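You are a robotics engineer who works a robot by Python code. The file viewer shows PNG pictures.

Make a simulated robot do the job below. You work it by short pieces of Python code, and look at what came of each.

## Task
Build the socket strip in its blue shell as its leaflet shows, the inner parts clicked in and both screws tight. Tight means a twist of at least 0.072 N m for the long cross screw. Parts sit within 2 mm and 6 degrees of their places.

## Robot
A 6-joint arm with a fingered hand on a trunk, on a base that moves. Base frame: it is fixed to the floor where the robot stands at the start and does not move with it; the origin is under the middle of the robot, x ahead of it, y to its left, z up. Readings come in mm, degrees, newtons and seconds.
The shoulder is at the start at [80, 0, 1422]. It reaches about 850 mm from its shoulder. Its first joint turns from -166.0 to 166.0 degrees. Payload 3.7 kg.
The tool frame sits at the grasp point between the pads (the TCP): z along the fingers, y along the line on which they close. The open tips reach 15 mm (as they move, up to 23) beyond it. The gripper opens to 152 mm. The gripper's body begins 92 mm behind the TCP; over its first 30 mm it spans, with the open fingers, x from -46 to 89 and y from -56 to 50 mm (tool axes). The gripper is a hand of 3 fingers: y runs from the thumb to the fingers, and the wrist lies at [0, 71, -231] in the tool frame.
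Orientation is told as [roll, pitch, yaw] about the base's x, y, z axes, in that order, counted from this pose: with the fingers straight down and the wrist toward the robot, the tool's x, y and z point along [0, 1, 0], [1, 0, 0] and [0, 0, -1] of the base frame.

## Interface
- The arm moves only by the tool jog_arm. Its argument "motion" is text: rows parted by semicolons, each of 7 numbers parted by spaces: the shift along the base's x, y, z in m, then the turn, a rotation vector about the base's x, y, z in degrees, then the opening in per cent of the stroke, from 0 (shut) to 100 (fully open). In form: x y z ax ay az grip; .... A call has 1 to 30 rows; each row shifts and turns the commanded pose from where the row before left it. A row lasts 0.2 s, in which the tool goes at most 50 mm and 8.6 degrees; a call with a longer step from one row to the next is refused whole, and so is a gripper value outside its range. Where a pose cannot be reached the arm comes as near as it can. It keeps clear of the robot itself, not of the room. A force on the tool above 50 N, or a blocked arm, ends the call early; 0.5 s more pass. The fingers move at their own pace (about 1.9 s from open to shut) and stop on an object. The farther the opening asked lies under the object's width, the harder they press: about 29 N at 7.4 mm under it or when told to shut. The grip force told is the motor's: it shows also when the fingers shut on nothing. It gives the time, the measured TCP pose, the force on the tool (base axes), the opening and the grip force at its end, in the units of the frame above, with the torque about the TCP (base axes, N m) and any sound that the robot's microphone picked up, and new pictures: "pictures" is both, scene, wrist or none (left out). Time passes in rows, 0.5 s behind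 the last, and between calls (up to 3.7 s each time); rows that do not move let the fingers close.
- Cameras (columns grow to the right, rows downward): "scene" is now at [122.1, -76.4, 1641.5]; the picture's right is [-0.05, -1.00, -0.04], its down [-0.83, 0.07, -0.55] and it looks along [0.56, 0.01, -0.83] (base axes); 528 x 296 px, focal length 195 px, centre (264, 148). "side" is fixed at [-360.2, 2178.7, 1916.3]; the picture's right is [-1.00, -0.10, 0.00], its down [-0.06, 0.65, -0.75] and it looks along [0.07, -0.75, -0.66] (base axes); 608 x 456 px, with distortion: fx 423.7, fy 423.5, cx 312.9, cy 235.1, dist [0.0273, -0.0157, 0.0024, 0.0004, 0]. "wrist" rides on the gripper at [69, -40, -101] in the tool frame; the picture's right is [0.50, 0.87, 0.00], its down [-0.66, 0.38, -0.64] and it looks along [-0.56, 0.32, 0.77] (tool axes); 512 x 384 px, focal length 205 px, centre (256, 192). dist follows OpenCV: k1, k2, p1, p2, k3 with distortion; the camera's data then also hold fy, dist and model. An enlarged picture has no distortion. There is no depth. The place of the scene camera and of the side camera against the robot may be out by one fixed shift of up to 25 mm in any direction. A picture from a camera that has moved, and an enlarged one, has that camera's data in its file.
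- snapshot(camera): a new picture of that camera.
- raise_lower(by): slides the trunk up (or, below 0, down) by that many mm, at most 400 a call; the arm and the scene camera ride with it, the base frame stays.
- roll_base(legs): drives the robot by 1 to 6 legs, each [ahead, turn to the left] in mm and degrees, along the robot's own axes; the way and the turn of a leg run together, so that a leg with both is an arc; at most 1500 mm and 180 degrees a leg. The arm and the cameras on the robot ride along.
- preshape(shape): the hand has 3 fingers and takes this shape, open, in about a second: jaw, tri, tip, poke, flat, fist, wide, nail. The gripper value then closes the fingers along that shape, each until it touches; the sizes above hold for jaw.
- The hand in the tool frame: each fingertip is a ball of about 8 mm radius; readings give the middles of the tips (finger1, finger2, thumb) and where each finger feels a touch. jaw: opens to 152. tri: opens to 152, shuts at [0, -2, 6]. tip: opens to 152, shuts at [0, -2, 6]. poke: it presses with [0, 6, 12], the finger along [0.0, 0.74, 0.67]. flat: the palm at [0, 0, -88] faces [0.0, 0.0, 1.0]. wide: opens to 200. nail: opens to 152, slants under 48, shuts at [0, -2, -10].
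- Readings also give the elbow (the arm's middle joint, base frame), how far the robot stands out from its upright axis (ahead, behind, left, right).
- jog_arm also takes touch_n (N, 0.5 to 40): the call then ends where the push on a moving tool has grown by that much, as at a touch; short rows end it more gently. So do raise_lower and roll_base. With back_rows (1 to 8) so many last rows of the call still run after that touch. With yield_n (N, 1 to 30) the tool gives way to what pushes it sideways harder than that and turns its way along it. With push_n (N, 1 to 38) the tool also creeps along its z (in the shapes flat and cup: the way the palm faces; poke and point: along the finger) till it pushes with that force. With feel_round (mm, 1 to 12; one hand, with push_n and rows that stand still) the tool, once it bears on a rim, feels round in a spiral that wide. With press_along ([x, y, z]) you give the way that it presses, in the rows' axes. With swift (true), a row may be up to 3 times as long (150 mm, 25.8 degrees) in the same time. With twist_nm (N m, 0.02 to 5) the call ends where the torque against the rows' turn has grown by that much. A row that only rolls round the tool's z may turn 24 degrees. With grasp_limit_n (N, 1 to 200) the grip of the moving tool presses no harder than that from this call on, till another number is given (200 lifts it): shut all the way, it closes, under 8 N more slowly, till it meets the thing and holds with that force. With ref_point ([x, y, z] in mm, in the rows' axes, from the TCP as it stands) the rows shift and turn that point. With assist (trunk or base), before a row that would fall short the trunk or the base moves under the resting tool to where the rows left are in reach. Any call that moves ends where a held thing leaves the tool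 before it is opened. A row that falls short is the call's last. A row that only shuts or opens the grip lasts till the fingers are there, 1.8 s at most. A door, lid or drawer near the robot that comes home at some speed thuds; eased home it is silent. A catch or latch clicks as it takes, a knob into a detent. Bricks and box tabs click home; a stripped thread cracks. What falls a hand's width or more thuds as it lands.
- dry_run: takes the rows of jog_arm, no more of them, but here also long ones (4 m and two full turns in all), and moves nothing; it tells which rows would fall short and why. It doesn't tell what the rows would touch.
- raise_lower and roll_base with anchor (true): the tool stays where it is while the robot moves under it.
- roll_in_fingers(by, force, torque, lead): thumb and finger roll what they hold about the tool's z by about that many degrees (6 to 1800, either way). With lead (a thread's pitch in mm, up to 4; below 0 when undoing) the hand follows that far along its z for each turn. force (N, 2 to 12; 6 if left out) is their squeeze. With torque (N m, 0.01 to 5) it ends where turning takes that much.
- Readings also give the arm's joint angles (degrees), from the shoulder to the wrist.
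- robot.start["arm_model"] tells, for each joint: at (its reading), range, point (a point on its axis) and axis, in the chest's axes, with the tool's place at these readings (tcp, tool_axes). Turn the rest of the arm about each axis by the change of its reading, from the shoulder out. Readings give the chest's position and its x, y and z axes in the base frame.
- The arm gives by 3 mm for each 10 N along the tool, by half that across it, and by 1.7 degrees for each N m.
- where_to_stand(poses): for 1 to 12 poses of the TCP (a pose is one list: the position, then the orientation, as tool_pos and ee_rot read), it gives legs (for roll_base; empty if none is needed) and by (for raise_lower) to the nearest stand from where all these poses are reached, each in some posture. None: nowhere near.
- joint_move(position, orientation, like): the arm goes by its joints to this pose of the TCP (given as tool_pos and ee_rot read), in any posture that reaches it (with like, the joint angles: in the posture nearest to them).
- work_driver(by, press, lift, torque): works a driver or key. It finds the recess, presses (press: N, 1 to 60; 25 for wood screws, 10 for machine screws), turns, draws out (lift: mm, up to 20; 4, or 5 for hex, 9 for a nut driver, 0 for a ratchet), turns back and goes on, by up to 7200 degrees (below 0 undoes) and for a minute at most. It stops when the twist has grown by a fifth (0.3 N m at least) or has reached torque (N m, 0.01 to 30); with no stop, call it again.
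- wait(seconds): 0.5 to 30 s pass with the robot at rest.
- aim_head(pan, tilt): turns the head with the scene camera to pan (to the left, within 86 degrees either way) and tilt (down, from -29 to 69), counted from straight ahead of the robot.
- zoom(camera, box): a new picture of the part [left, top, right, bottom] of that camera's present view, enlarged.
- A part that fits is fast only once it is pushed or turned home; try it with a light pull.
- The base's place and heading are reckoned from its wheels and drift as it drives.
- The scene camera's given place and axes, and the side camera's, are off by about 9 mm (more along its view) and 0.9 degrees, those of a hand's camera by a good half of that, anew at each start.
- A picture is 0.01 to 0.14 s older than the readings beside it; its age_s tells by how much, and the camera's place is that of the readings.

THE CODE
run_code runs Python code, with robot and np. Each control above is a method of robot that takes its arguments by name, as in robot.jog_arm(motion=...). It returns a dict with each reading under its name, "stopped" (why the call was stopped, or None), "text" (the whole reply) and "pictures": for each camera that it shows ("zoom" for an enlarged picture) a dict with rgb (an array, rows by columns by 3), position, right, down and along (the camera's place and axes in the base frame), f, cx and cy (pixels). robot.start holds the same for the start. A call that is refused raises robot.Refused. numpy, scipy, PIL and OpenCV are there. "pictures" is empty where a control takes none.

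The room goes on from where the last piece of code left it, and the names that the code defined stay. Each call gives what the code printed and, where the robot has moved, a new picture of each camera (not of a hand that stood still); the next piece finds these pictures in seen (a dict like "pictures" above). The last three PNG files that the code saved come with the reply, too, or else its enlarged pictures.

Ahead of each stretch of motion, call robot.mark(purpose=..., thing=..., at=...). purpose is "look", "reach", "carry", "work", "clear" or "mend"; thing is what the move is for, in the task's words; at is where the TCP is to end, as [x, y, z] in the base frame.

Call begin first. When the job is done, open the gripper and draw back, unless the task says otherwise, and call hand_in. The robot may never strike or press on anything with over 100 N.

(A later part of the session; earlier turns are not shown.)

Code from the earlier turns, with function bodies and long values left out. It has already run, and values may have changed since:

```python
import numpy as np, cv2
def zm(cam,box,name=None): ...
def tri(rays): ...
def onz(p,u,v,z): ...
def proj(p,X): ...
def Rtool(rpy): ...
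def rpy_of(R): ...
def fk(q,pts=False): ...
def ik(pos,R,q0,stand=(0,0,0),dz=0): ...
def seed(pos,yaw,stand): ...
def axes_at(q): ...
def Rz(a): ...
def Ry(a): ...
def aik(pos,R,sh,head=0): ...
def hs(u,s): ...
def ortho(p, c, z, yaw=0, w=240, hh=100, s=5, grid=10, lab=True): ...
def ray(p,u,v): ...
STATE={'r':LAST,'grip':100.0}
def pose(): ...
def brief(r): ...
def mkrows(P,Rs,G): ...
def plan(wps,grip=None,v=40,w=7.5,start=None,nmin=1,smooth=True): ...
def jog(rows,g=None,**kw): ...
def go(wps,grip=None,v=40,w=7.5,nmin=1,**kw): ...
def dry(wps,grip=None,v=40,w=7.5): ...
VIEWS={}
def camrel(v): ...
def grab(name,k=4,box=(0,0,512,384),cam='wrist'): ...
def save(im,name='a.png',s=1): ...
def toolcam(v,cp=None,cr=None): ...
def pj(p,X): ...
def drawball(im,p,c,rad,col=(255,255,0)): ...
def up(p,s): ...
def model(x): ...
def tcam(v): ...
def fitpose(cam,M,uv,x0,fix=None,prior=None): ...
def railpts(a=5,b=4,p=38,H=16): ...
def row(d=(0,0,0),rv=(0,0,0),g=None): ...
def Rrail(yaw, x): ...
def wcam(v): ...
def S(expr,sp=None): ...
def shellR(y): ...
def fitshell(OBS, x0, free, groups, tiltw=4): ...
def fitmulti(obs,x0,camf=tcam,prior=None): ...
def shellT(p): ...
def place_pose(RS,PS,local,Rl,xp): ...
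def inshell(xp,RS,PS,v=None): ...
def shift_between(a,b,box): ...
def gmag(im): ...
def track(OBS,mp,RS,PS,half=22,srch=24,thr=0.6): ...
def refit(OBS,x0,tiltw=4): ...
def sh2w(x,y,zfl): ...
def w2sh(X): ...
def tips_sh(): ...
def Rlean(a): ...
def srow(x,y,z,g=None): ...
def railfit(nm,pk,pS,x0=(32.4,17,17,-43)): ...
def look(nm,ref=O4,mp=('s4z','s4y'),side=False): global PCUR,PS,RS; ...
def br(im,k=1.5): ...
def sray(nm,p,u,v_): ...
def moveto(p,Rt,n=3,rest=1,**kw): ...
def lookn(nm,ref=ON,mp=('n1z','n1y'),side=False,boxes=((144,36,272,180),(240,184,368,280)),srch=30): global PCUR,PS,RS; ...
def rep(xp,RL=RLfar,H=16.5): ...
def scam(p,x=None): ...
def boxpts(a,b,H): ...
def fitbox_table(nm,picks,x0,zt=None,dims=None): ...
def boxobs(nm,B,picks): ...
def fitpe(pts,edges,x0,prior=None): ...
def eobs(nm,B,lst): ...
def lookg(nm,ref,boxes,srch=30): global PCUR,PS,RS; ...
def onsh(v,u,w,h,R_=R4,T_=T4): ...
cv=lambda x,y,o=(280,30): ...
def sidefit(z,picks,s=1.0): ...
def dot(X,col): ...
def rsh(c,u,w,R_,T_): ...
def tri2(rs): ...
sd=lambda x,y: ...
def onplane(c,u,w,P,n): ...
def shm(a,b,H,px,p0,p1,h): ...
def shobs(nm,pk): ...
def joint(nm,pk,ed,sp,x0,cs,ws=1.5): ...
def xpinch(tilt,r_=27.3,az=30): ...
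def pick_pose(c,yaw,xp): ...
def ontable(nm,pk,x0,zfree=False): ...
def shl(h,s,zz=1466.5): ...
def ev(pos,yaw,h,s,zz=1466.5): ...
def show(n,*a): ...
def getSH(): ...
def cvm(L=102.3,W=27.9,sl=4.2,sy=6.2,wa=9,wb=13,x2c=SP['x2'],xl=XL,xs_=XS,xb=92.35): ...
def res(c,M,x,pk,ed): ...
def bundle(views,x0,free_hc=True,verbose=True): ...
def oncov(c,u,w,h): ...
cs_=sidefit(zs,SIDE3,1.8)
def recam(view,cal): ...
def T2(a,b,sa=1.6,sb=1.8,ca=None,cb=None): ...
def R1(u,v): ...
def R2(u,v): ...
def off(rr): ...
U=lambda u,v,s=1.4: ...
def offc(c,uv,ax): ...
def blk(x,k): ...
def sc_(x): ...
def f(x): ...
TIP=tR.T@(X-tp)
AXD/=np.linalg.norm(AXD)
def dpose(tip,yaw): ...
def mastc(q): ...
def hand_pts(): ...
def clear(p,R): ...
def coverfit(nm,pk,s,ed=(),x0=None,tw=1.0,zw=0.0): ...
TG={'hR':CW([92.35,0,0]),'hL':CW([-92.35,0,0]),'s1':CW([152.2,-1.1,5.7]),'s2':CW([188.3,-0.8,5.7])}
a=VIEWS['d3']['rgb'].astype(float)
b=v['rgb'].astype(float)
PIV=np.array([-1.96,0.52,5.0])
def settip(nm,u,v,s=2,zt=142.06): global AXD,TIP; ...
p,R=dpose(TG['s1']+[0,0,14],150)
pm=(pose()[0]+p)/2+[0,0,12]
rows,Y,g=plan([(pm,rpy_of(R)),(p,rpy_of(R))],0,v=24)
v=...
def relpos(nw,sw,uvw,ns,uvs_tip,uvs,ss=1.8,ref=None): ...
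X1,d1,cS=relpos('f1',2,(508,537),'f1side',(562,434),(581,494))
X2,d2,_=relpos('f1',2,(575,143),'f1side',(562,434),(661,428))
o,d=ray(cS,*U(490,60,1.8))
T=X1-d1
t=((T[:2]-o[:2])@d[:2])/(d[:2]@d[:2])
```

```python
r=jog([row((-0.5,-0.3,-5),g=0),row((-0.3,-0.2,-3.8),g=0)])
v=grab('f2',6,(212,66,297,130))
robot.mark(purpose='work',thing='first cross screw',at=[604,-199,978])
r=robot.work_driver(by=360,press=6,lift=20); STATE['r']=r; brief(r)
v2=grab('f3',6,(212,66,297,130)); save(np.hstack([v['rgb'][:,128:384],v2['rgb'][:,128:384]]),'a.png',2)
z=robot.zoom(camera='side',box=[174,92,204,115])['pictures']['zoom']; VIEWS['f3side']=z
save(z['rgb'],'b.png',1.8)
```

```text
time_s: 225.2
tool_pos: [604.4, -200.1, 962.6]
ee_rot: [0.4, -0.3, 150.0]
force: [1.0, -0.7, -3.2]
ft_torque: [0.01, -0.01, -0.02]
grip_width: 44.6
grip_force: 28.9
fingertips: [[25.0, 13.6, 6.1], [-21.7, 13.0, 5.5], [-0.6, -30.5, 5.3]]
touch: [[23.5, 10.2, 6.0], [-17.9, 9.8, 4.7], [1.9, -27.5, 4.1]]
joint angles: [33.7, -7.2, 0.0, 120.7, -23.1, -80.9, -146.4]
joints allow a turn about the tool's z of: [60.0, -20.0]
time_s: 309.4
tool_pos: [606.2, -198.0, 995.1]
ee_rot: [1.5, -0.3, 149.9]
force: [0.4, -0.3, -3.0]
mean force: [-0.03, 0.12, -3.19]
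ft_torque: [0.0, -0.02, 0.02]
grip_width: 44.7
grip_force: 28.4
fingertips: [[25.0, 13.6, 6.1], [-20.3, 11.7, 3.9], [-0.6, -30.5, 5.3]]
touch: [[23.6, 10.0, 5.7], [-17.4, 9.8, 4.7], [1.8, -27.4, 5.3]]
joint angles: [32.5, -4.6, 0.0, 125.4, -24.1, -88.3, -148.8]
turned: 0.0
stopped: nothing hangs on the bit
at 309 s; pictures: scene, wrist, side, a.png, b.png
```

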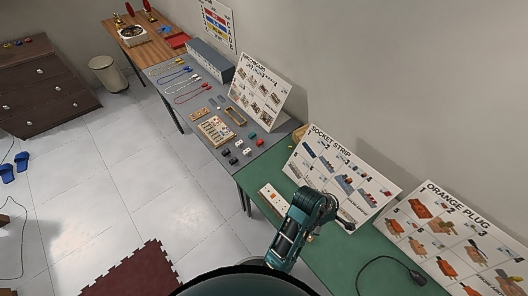

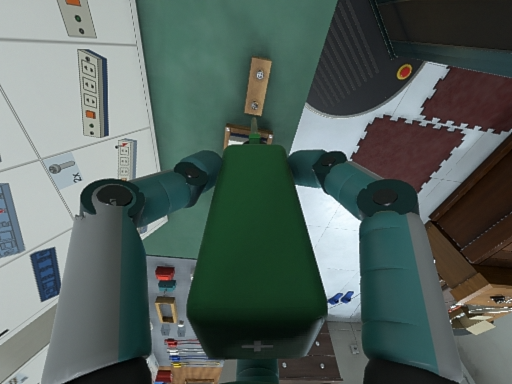

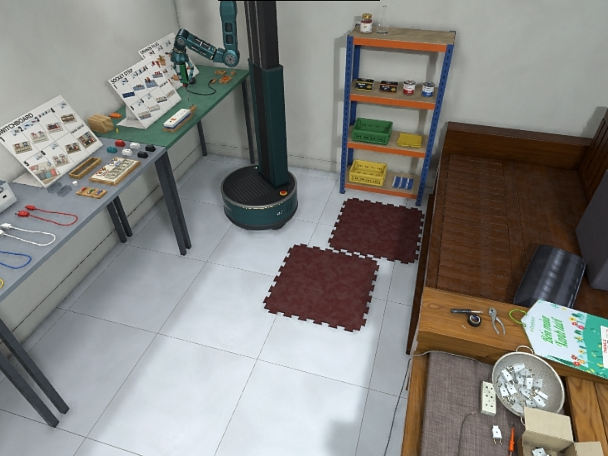

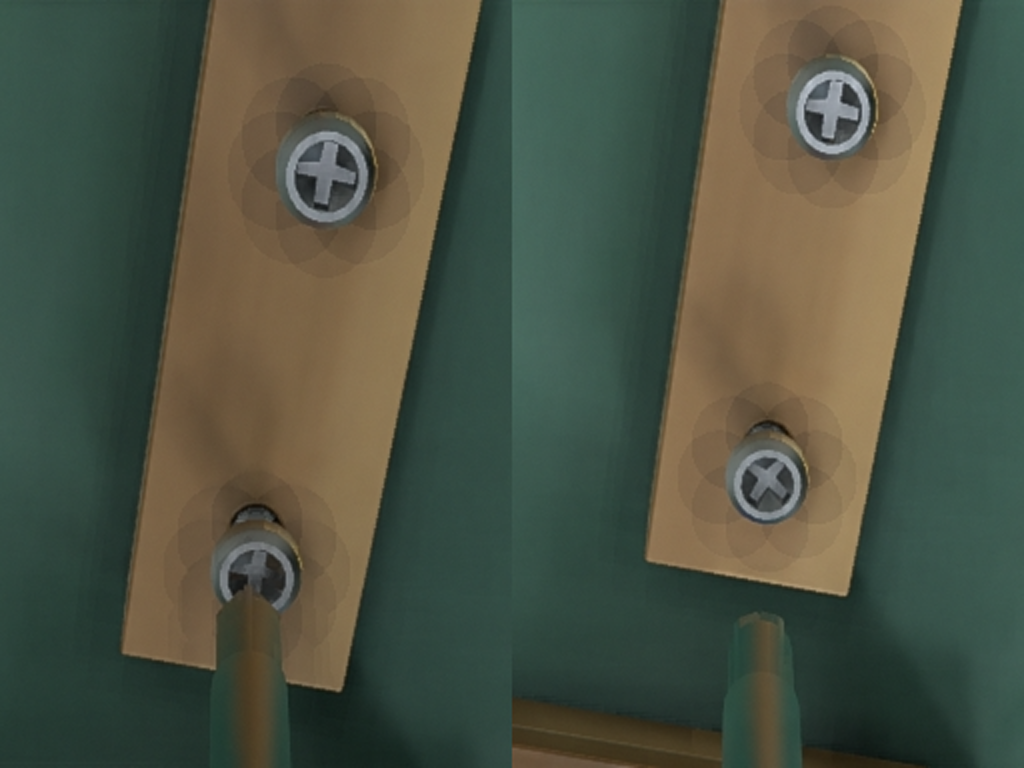

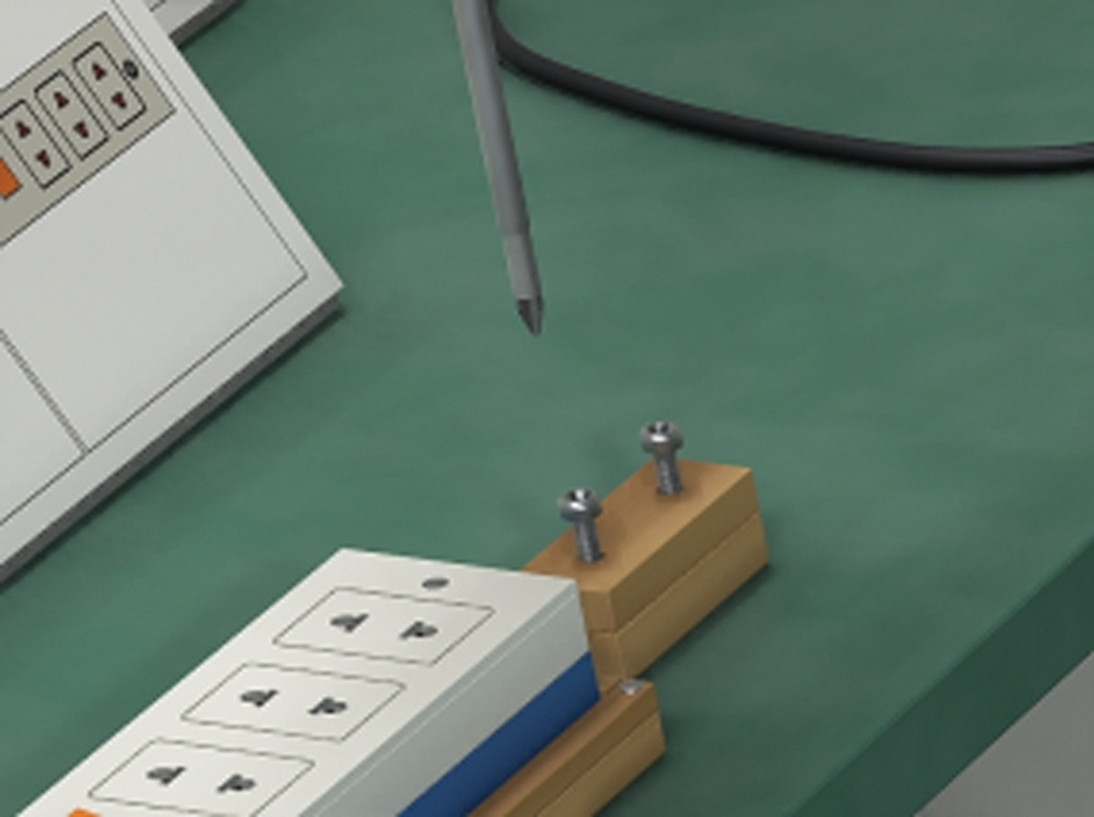

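```python
print(r['text']);print([k for k in r.keys()])
v=grab('f3t',16,(238,100,270,124)); save(v['rgb'],'a.png',2)
v=grab('f3f',2)
a=VIEWS['e1f']['rgb'].astype(float);b=v['rgb'].astype(float)
save(np.clip(128+2*(a-b),0,255).astype(np.uint8),'b.png')
z=robot.zoom(camera='side',box=[150,40,220,115])['pictures']['zoom']
save(z['rgb'],'c.png',1.8)
```

```text
time_s: 309.4
tool_pos: [606.2, -198.0, 995.1]
ee_rot: [1.5, -0.3, 149.9]
force: [0.4, -0.3, -3.0]
mean force: [-0.03, 0.12, -3.19]
ft_torque: [0.0, -0.02, 0.02]
grip_width: 44.7
grip_force: 28.4
shape: jaw
fingertips: [[25.0, 13.6, 6.1], [-20.3, 11.7, 3.9], [-0.6, -30.5, 5.3]]
touch: [[23.6, 10.0, 5.7], [-17.4, 9.8, 4.7], [1.8, -27.4, 5.3]]
joint angles: [32.5, -4.6, 0.0, 125.4, -24.1, -88.3, -148.8]
elbow: [307.6, -188.3, 1119.6]
trunk travel left (down, up): [-826.0, 14.0]
robot x, y, heading: [238.4, -243.1, 40.4]
stands out: [365.0, 268.0, 304.0, 304.0]
chest position: [240.9, -245.2, 1464.9]
chest axes: [[0.7615, 0.6482, -0.0002], [-0.6482, 0.7615, 0.0002], [0.0003, 0.0, 1.0]]
head pan, tilt: [-2.8, 56.2]
turned: 0.0
stopped: nothing hangs on the bit
['stopped', 'text', 'time_s', 'tool_pos', 'ee_rot', 'force', 'mean force', 'ft_torque', 'grip_width', 'grip_force', 'shape', 'fingertips', 'touch', 'joint angles', 'elbow', 'trunk travel left (down, up)', 'robot x, y, heading', 'stands out', 'chest position', 'chest axes', 'head pan, tilt', 'turned', 'pictures']
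at 309 s; pictures: a.png, b.png, c.png
```

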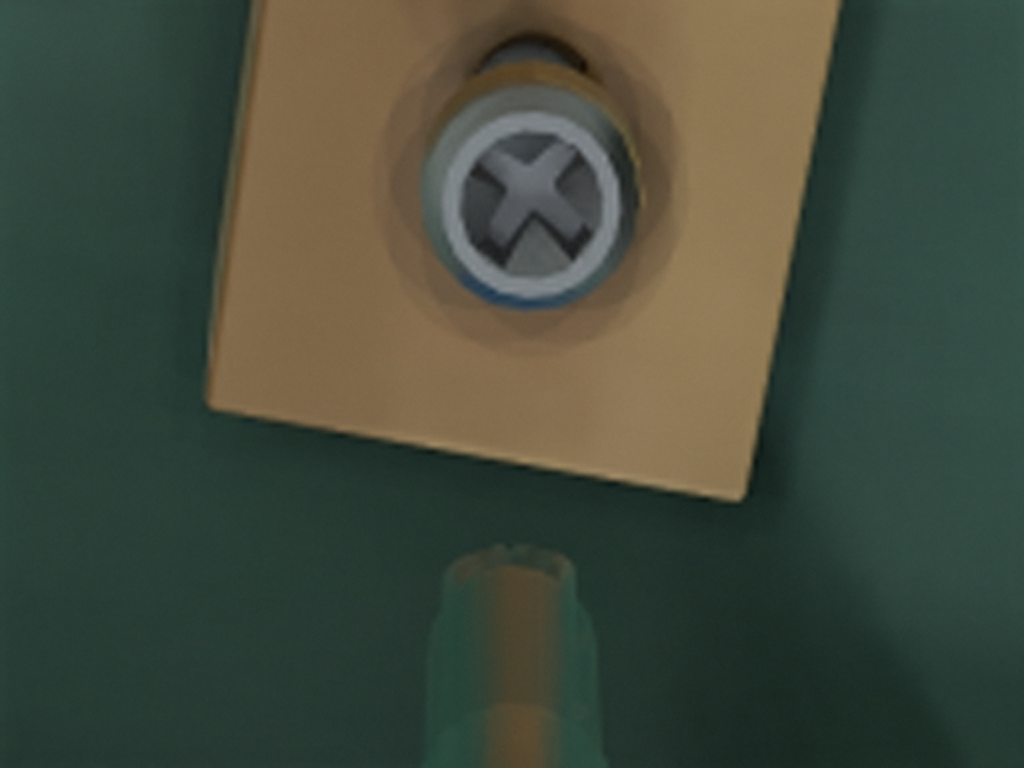

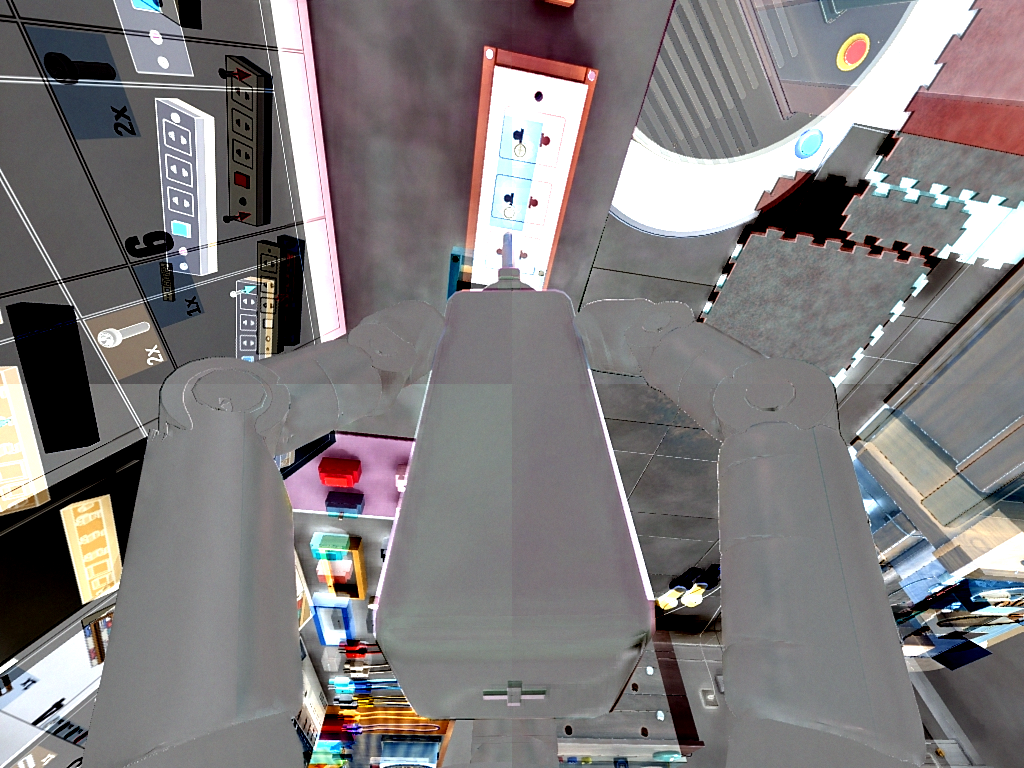

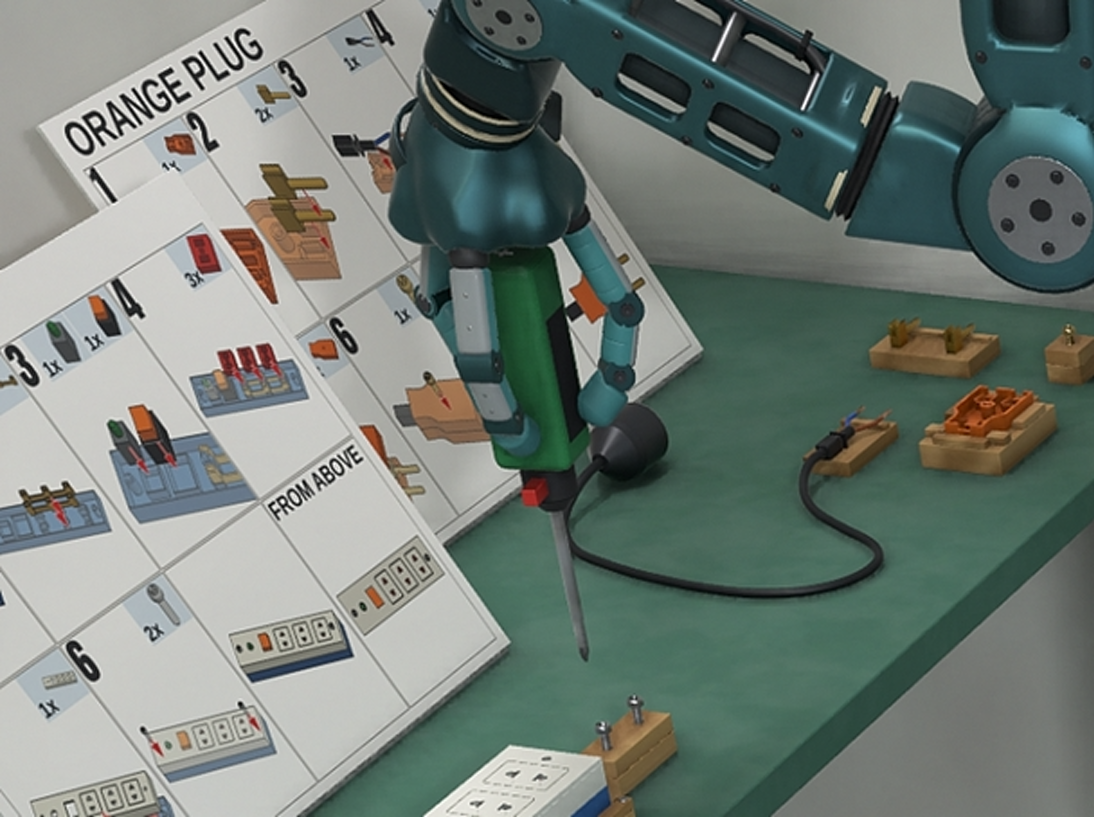

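```python
settip('f3t',512,553)
X1,d1,cS=relpos('f3t',2,(531,205),'f3side',(536,334),(579,495))
X2,d2,_=relpos('f3',2,(577,112),'f3side',(536,334),(661,428));print(np.linalg.norm(X1-X2))
o,d=ray(cS,*U(474,3,1.8));T=X1-d1;t=((T[:2]-o[:2])@d[:2])/(d[:2]@d[:2]);print('shank top',(o+t*d-T).round(2),'axis by hand',(pose()[1]@AXD).round(3))
# screw: hole centre in the block and lean
for n,a,b,c_ in (('before',(581,494),(590,556),'f1side'),('now',(579,495),(591,556),'f3side')):
    pass
z=robot.zoom(camera='side',box=[186,101,196,109])['pictures']['zoom'];save(z['rgb'],'a.png',1.8)
v=grab('f3s',16,(290,215,325,250),'scene');save(v['rgb'],'b.png',1)
```

```text
TIP [ -4.67   0.06 142.06] lean [-1.13 -0.19]
target [ 604.6 -198.2  816. ] [0.2, 0.2] minus tip [ -1.37  -1.47 -36.96]
target [ 597.8 -233.9  816. ] [0.3, 0.3] minus tip [ -8.21 -37.09 -36.96]
36.27084547766716
shank top [-1.13 -0.48 72.54] axis by hand [-0.01 -0.01 -1.  ]
at 309 s; pictures: a.png, b.png
```

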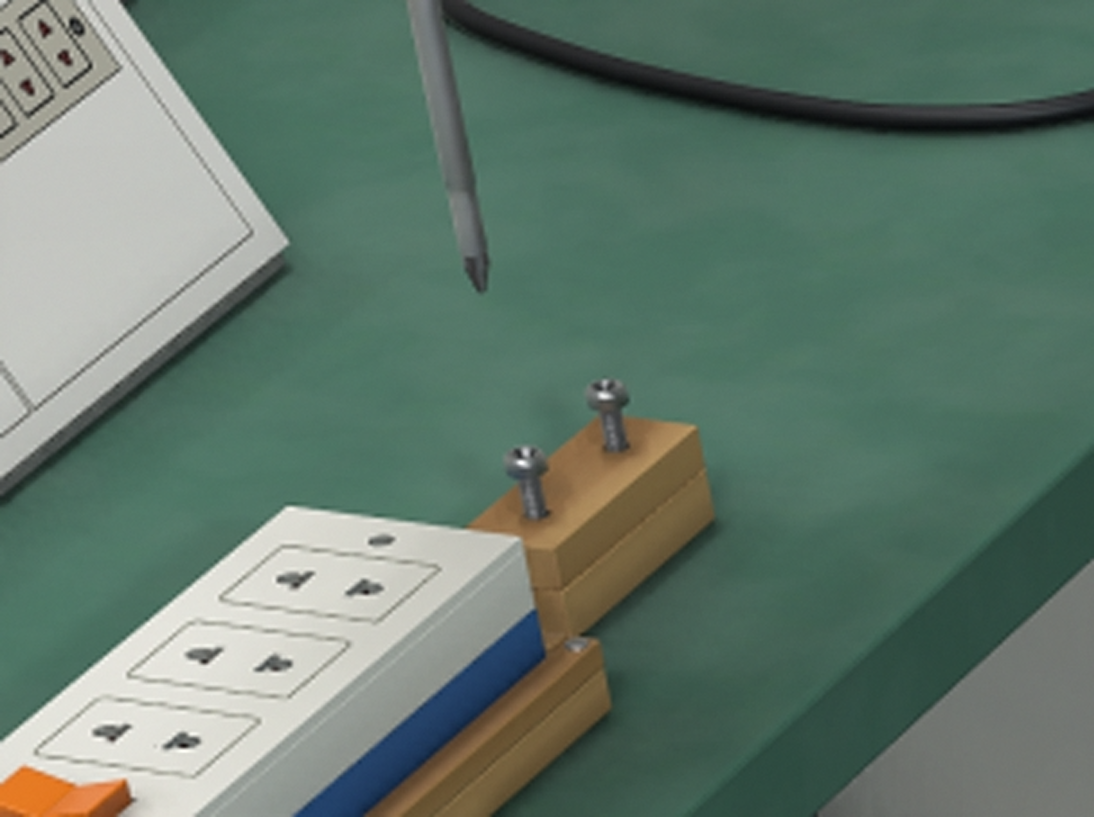

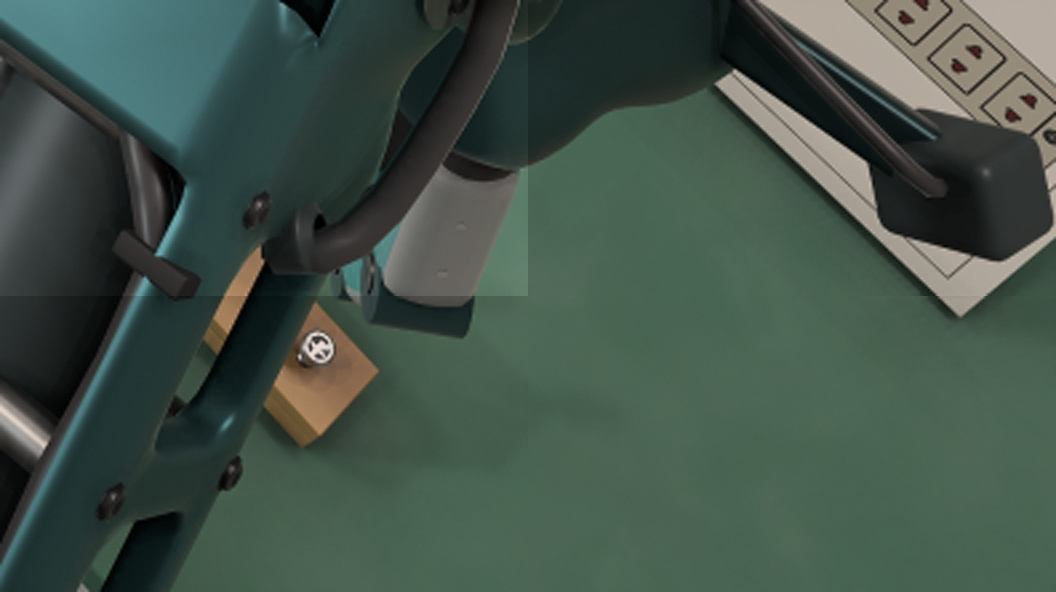

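```python
robot.mark(purpose='mend',thing='first cross screw',at=[605,-199.5,956])
r=jog([row((-0.5,-0.5,-10),g=0),row((-0.6,-0.6,-15),g=0),row((-0.3,-0.3,-8.5),g=0)])
def look(nm,box=(238,100,270,124),sbox=[186,101,196,109]):
    v=grab(nm,16,box); save(v['rgb'],'a.png',2)
    z=robot.zoom(camera='side',box=sbox)['pictures']['zoom'];VIEWS[nm+'s']=z
    save(z['rgb'],'b.png',1.8)
look('g1')
```

```text
time_s: 310.4
tool_pos: [605.6, -200.2, 961.6]
ee_rot: [1.5, -0.3, 149.8]
force: [0.9, 0.0, -3.4]
ft_torque: [0.01, -0.03, 0.0]
grip_width: 44.7
grip_force: 28.9
fingertips: [[25.0, 13.6, 6.1], [-20.3, 11.7, 3.9], [-0.6, -30.5, 5.3]]
touch: [[23.3, 10.3, 5.7], [-16.4, 10.6, 3.4], [1.6, -25.9, 5.3]]
joint angles: [32.9, -6.8, 0.0, 119.9, -24.2, -81.3, -146.0]
joints allow a turn about the tool's z of: [60.0, -20.0]
at 310 s; pictures: scene, wrist, side, a.png, b.png
```

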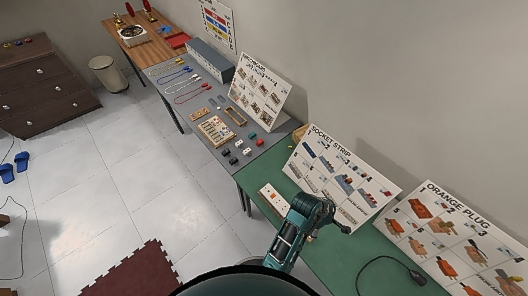

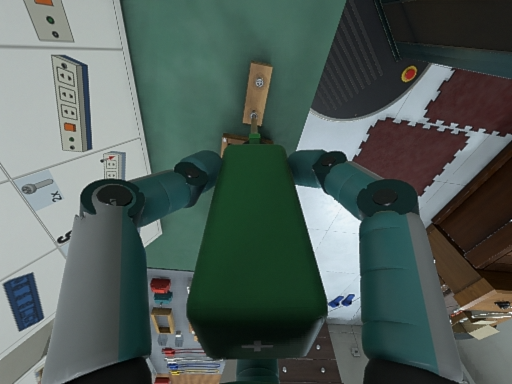

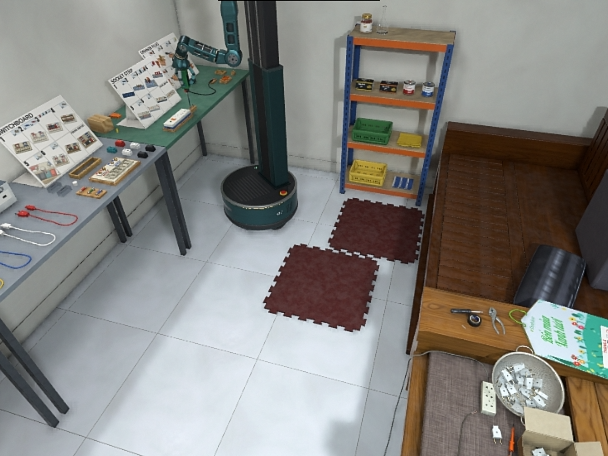

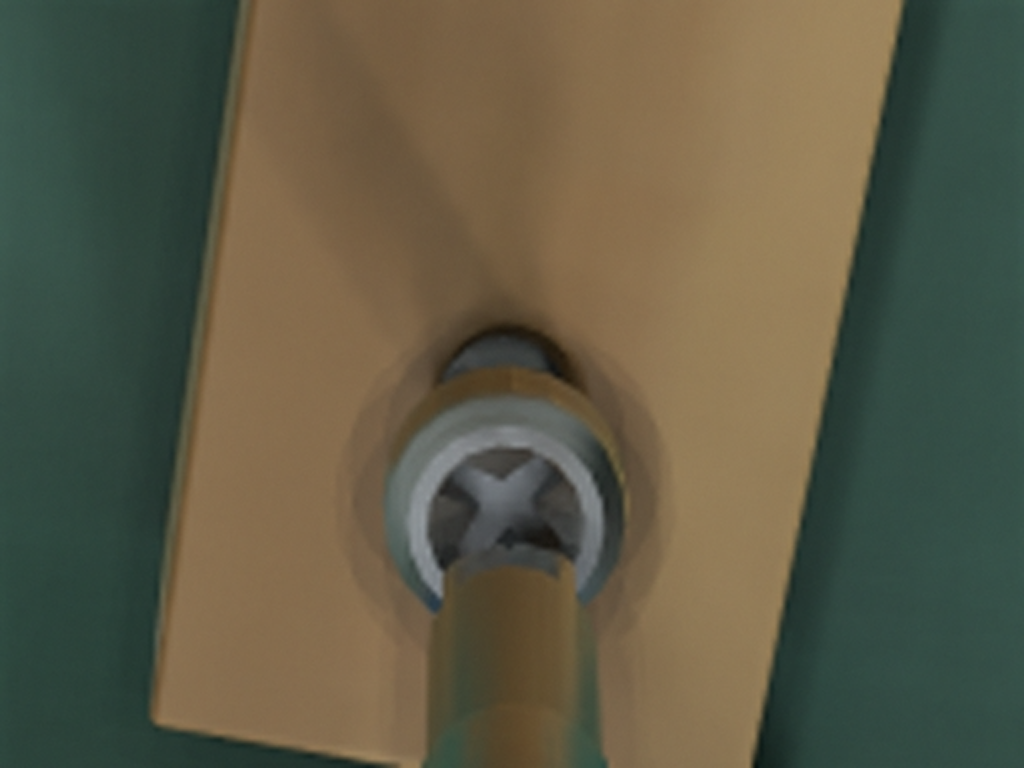

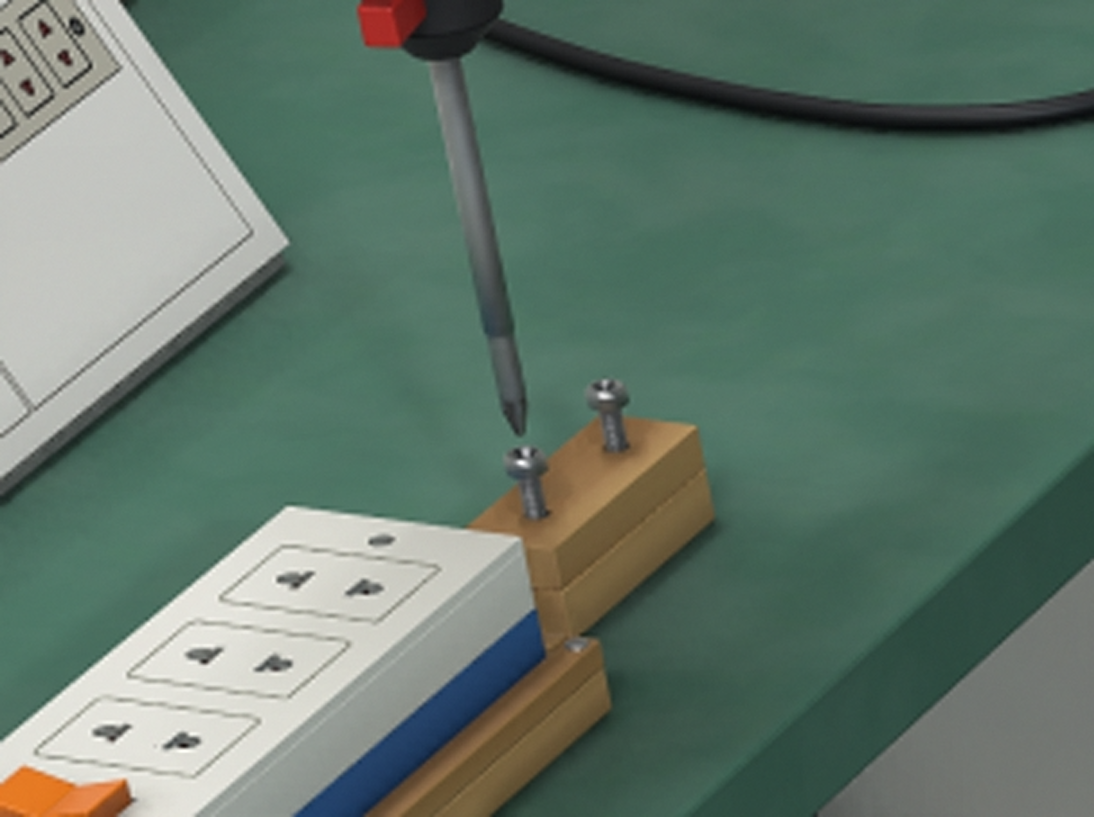

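```python
r=jog([row((0,0,-2),g=0)]+[row((0,0,-1.2),g=0)]*6,touch_n=3)
look('g2')
```

```text
time_s: 312.5
tool_pos: [605.2, -200.2, 955.2]
ee_rot: [1.5, -0.3, 149.9]
force: [-0.5, 0.1, -2.3]
ft_torque: [-0.01, 0.01, -0.01]
grip_width: 44.7
grip_force: 29.0
fingertips: [[25.0, 13.6, 6.1], [-20.3, 11.7, 3.9], [-0.6, -30.5, 5.3]]
touch: [[23.2, 10.1, 6.1], [-16.8, 10.6, 4.0], [1.1, -26.7, 4.9]]
joint angles: [32.8, -7.1, 0.0, 118.6, -24.4, -79.8, -145.3]
joints allow a turn about the tool's z of: [60.0, -20.0]
stopped in row 7: the force on the tool changed by as much as was asked; the commanded pose now lies on the row's line, as far along as the tool got
at 312 s; pictures: scene, wrist, side, a.png, b.png
```

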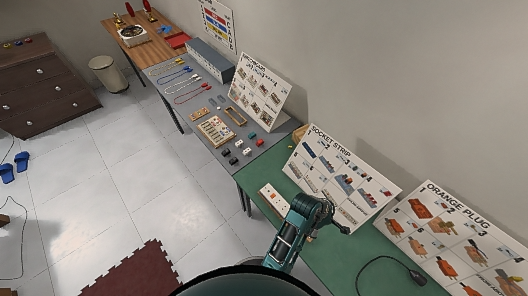

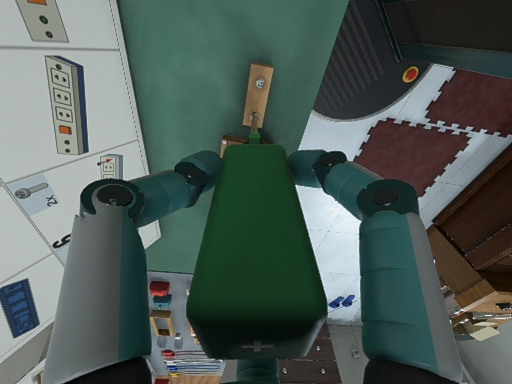

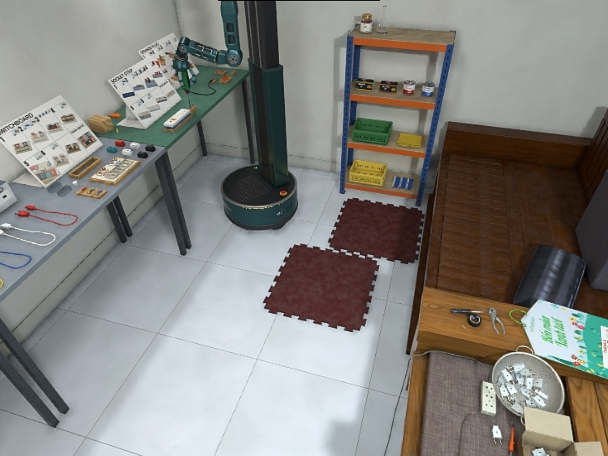

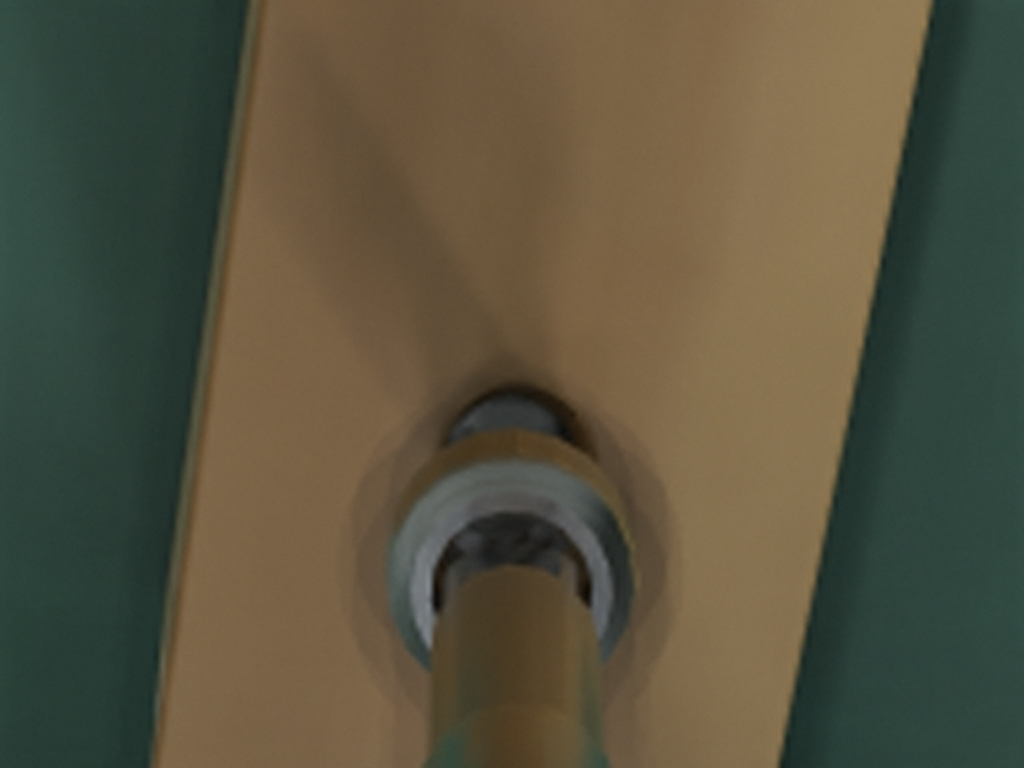

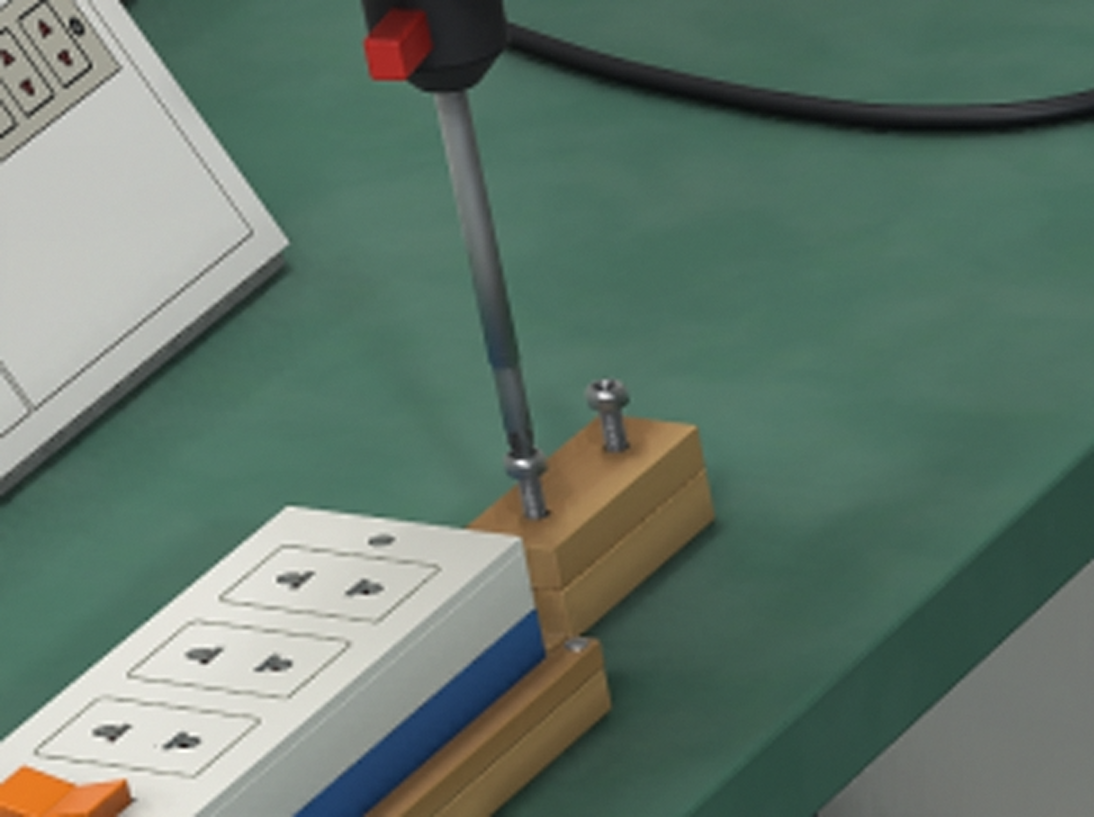

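```python
for nm,h,hd in (('g2',(513,457),(512,592)),('g1',(508,396),(506,525)),('f3t',(529,95),(531,205))):
    c=wcam(VIEWS[nm]);a=onz(c,*U(*h,2),802.0);b=onz(c,*U(*hd,2),816.0);print(nm,a.round(2),(b-a).round(2))
for nm,h,hd in (('f1',(506,492),(508,537)),):
    c=wcam(VIEWS[nm]);a=onz(c,*U(*h,2),802.0);b=onz(c,*U(*hd,2),816.0);print(nm,a.round(2),(b-a).round(2))
c=recam(VIEWS['g2s'],cs_)
for h,hd in (((537,514),(524,452)),((617,447),(605,386))):
    o,d=ray(c,*U(*h,1.8));a=onz(c,*U(*h,1.8),803);o,d=ray(c,*U(*hd,1.8));t=((a[:2]-o[:2])@d[:2])/(d[:2]@d[:2]);print((o+t*d-a).round(2))
```

```text
g2 [ 604.83 -198.78  802.  ] [ 0.18  0.2  14.  ]
g1 [ 605.36 -198.99  802.  ] [ 0.21  0.18 14.  ]
f3t [ 604.73 -198.54  802.  ] [ 0.09  0.38 14.  ]
f1 [ 605.38 -197.62  802.  ] [-0.18 -0.03 14.  ]
[ 0.06  0.02 14.18]
[-0.03 -0.01 14.03]
at 312 s; pictures: none, as the robot has not moved
```

```python
r=jog([row((0,0,-0.6),g=0),row((0,0,-0.6),g=0),row(g=0),row(g=0),row((0,0,1),g=0),row((0,0,1),g=0),row((0,0,1.5),g=0),row((0,0,1.5),g=0),row((0,0,1.5),g=0)])
look('g3')
```

```text
time_s: 314.8
tool_pos: [604.4, -200.0, 959.2]
ee_rot: [1.5, -0.3, 149.8]
force: [-0.5, -0.2, -2.9]
ft_torque: [-0.02, 0.01, -0.03]
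grip_width: 44.7
grip_force: 29.1
fingertips: [[25.0, 13.6, 6.1], [-20.3, 11.7, 3.9], [-0.6, -30.5, 5.3]]
touch: [[22.3, 10.6, 5.6], [-16.3, 10.3, 4.3], [2.2, -26.8, 4.8]]
joint angles: [32.7, -6.9, 0.0, 119.6, -24.3, -80.9, -145.7]
joints allow a turn about the tool's z of: [60.0, -20.0]
at 315 s; pictures: scene, wrist, side, a.png, b.png
```

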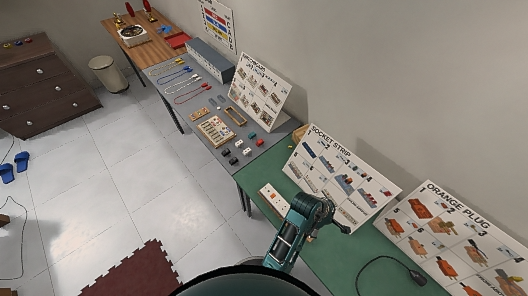

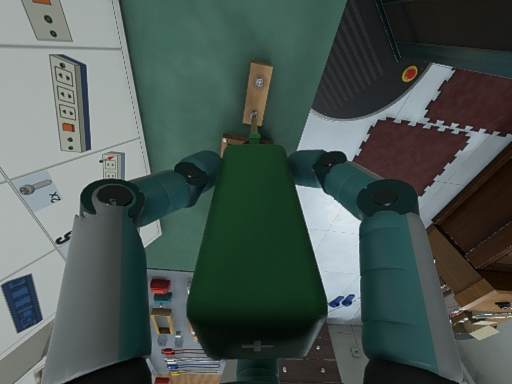

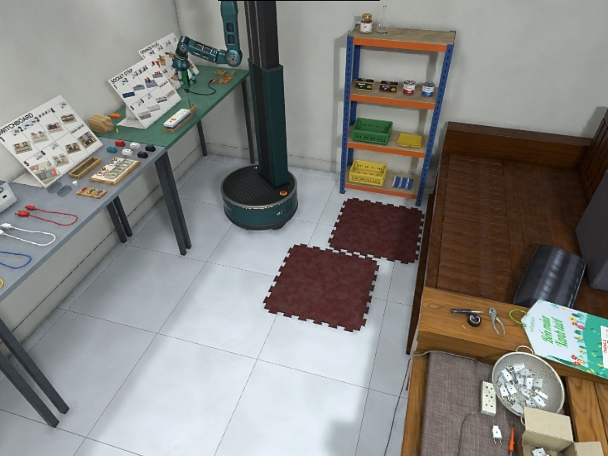

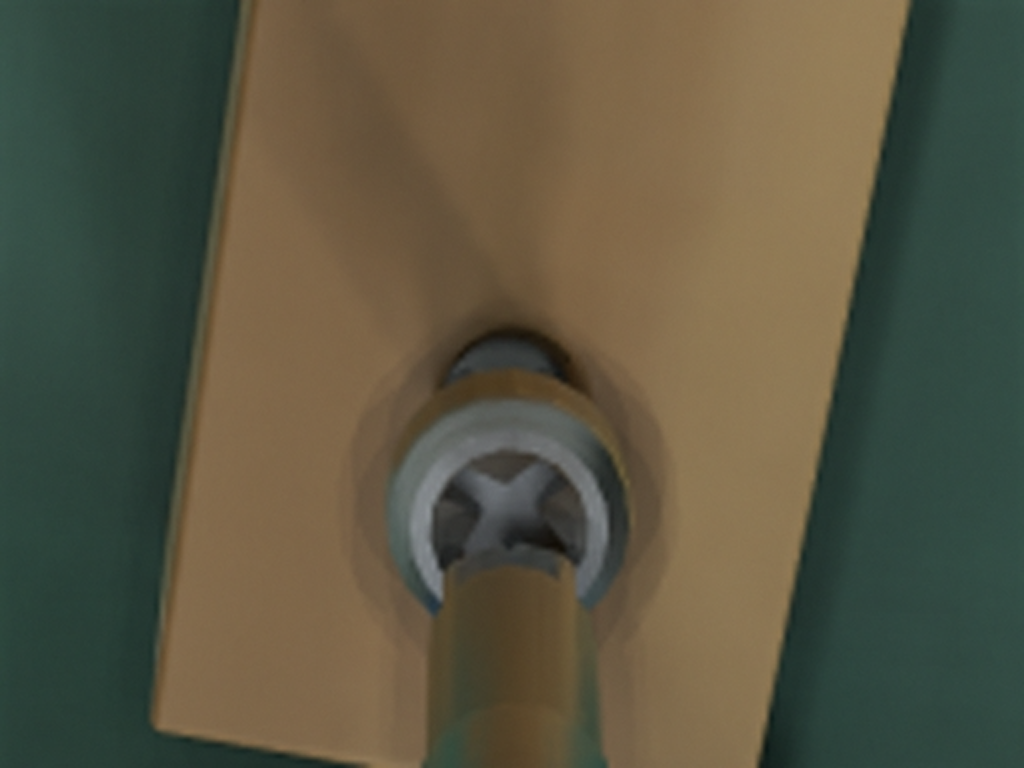

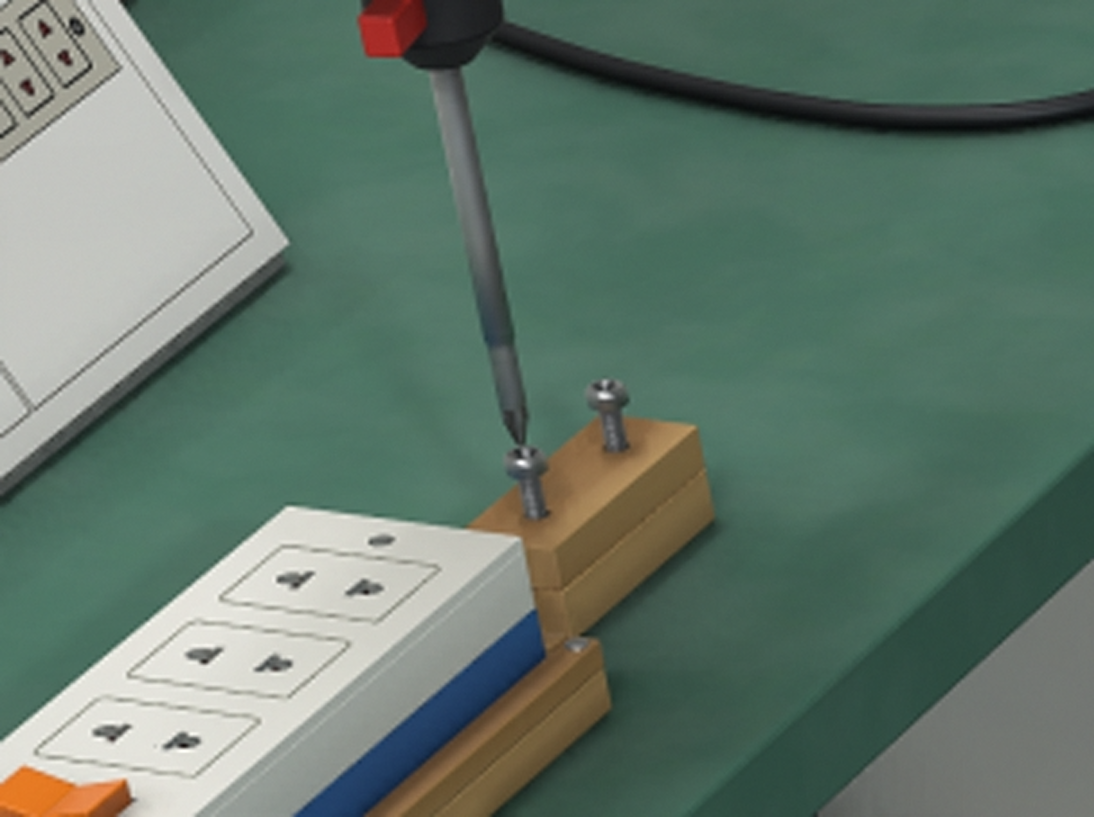

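```python
r=jog([row((0,0,-2),g=0),row((0,0,-1.5),g=0)]+[row((0,0,-0.7),g=0)]*6,touch_n=6)
look('g4');A=VIEWS['g4']['rgb'];B=VIEWS['g4s']['rgb']
r=jog([row(g=0)]*3);print(r['mean force'])
```

```text
time_s: 316.7
tool_pos: [606.0, -200.4, 954.7]
ee_rot: [1.5, -0.2, 149.9]
force: [-0.6, -0.1, 2.2]
ft_torque: [-0.01, 0.03, 0.0]
grip_width: 44.7
grip_force: 29.3
fingertips: [[25.0, 13.6, 6.1], [-20.3, 11.7, 3.9], [-0.6, -30.5, 5.3]]
touch: [[23.4, 10.7, 5.2], [-16.8, 9.8, 4.0], [1.6, -26.9, 4.1]]
joint angles: [32.9, -7.1, 0.0, 118.4, -24.4, -79.5, -145.3]
joints allow a turn about the tool's z of: [60.0, -20.0]
time_s: 317.7
tool_pos: [605.6, -200.4, 954.6]
ee_rot: [1.5, -0.2, 149.9]
force: [-0.5, -0.1, 1.7]
mean force: [0.44, -0.25, 2.1]
ft_torque: [-0.01, -0.01, 0.03]
grip_width: 44.7
grip_force: 29.6
fingertips: [[25.0, 13.6, 6.1], [-20.3, 11.7, 3.9], [-0.6, -30.5, 5.3]]
touch: [[23.0, 10.0, 6.1], [-16.6, 9.1, 3.8], [2.3, -26.4, 4.5]]
joint angles: [32.9, -7.1, 0.0, 118.4, -24.4, -79.6, -145.3]
joints allow a turn about the tool's z of: [60.0, -20.0]
[0.44, -0.25, 2.1]
at 318 s; pictures: scene, wrist, side, a.png, b.png
```

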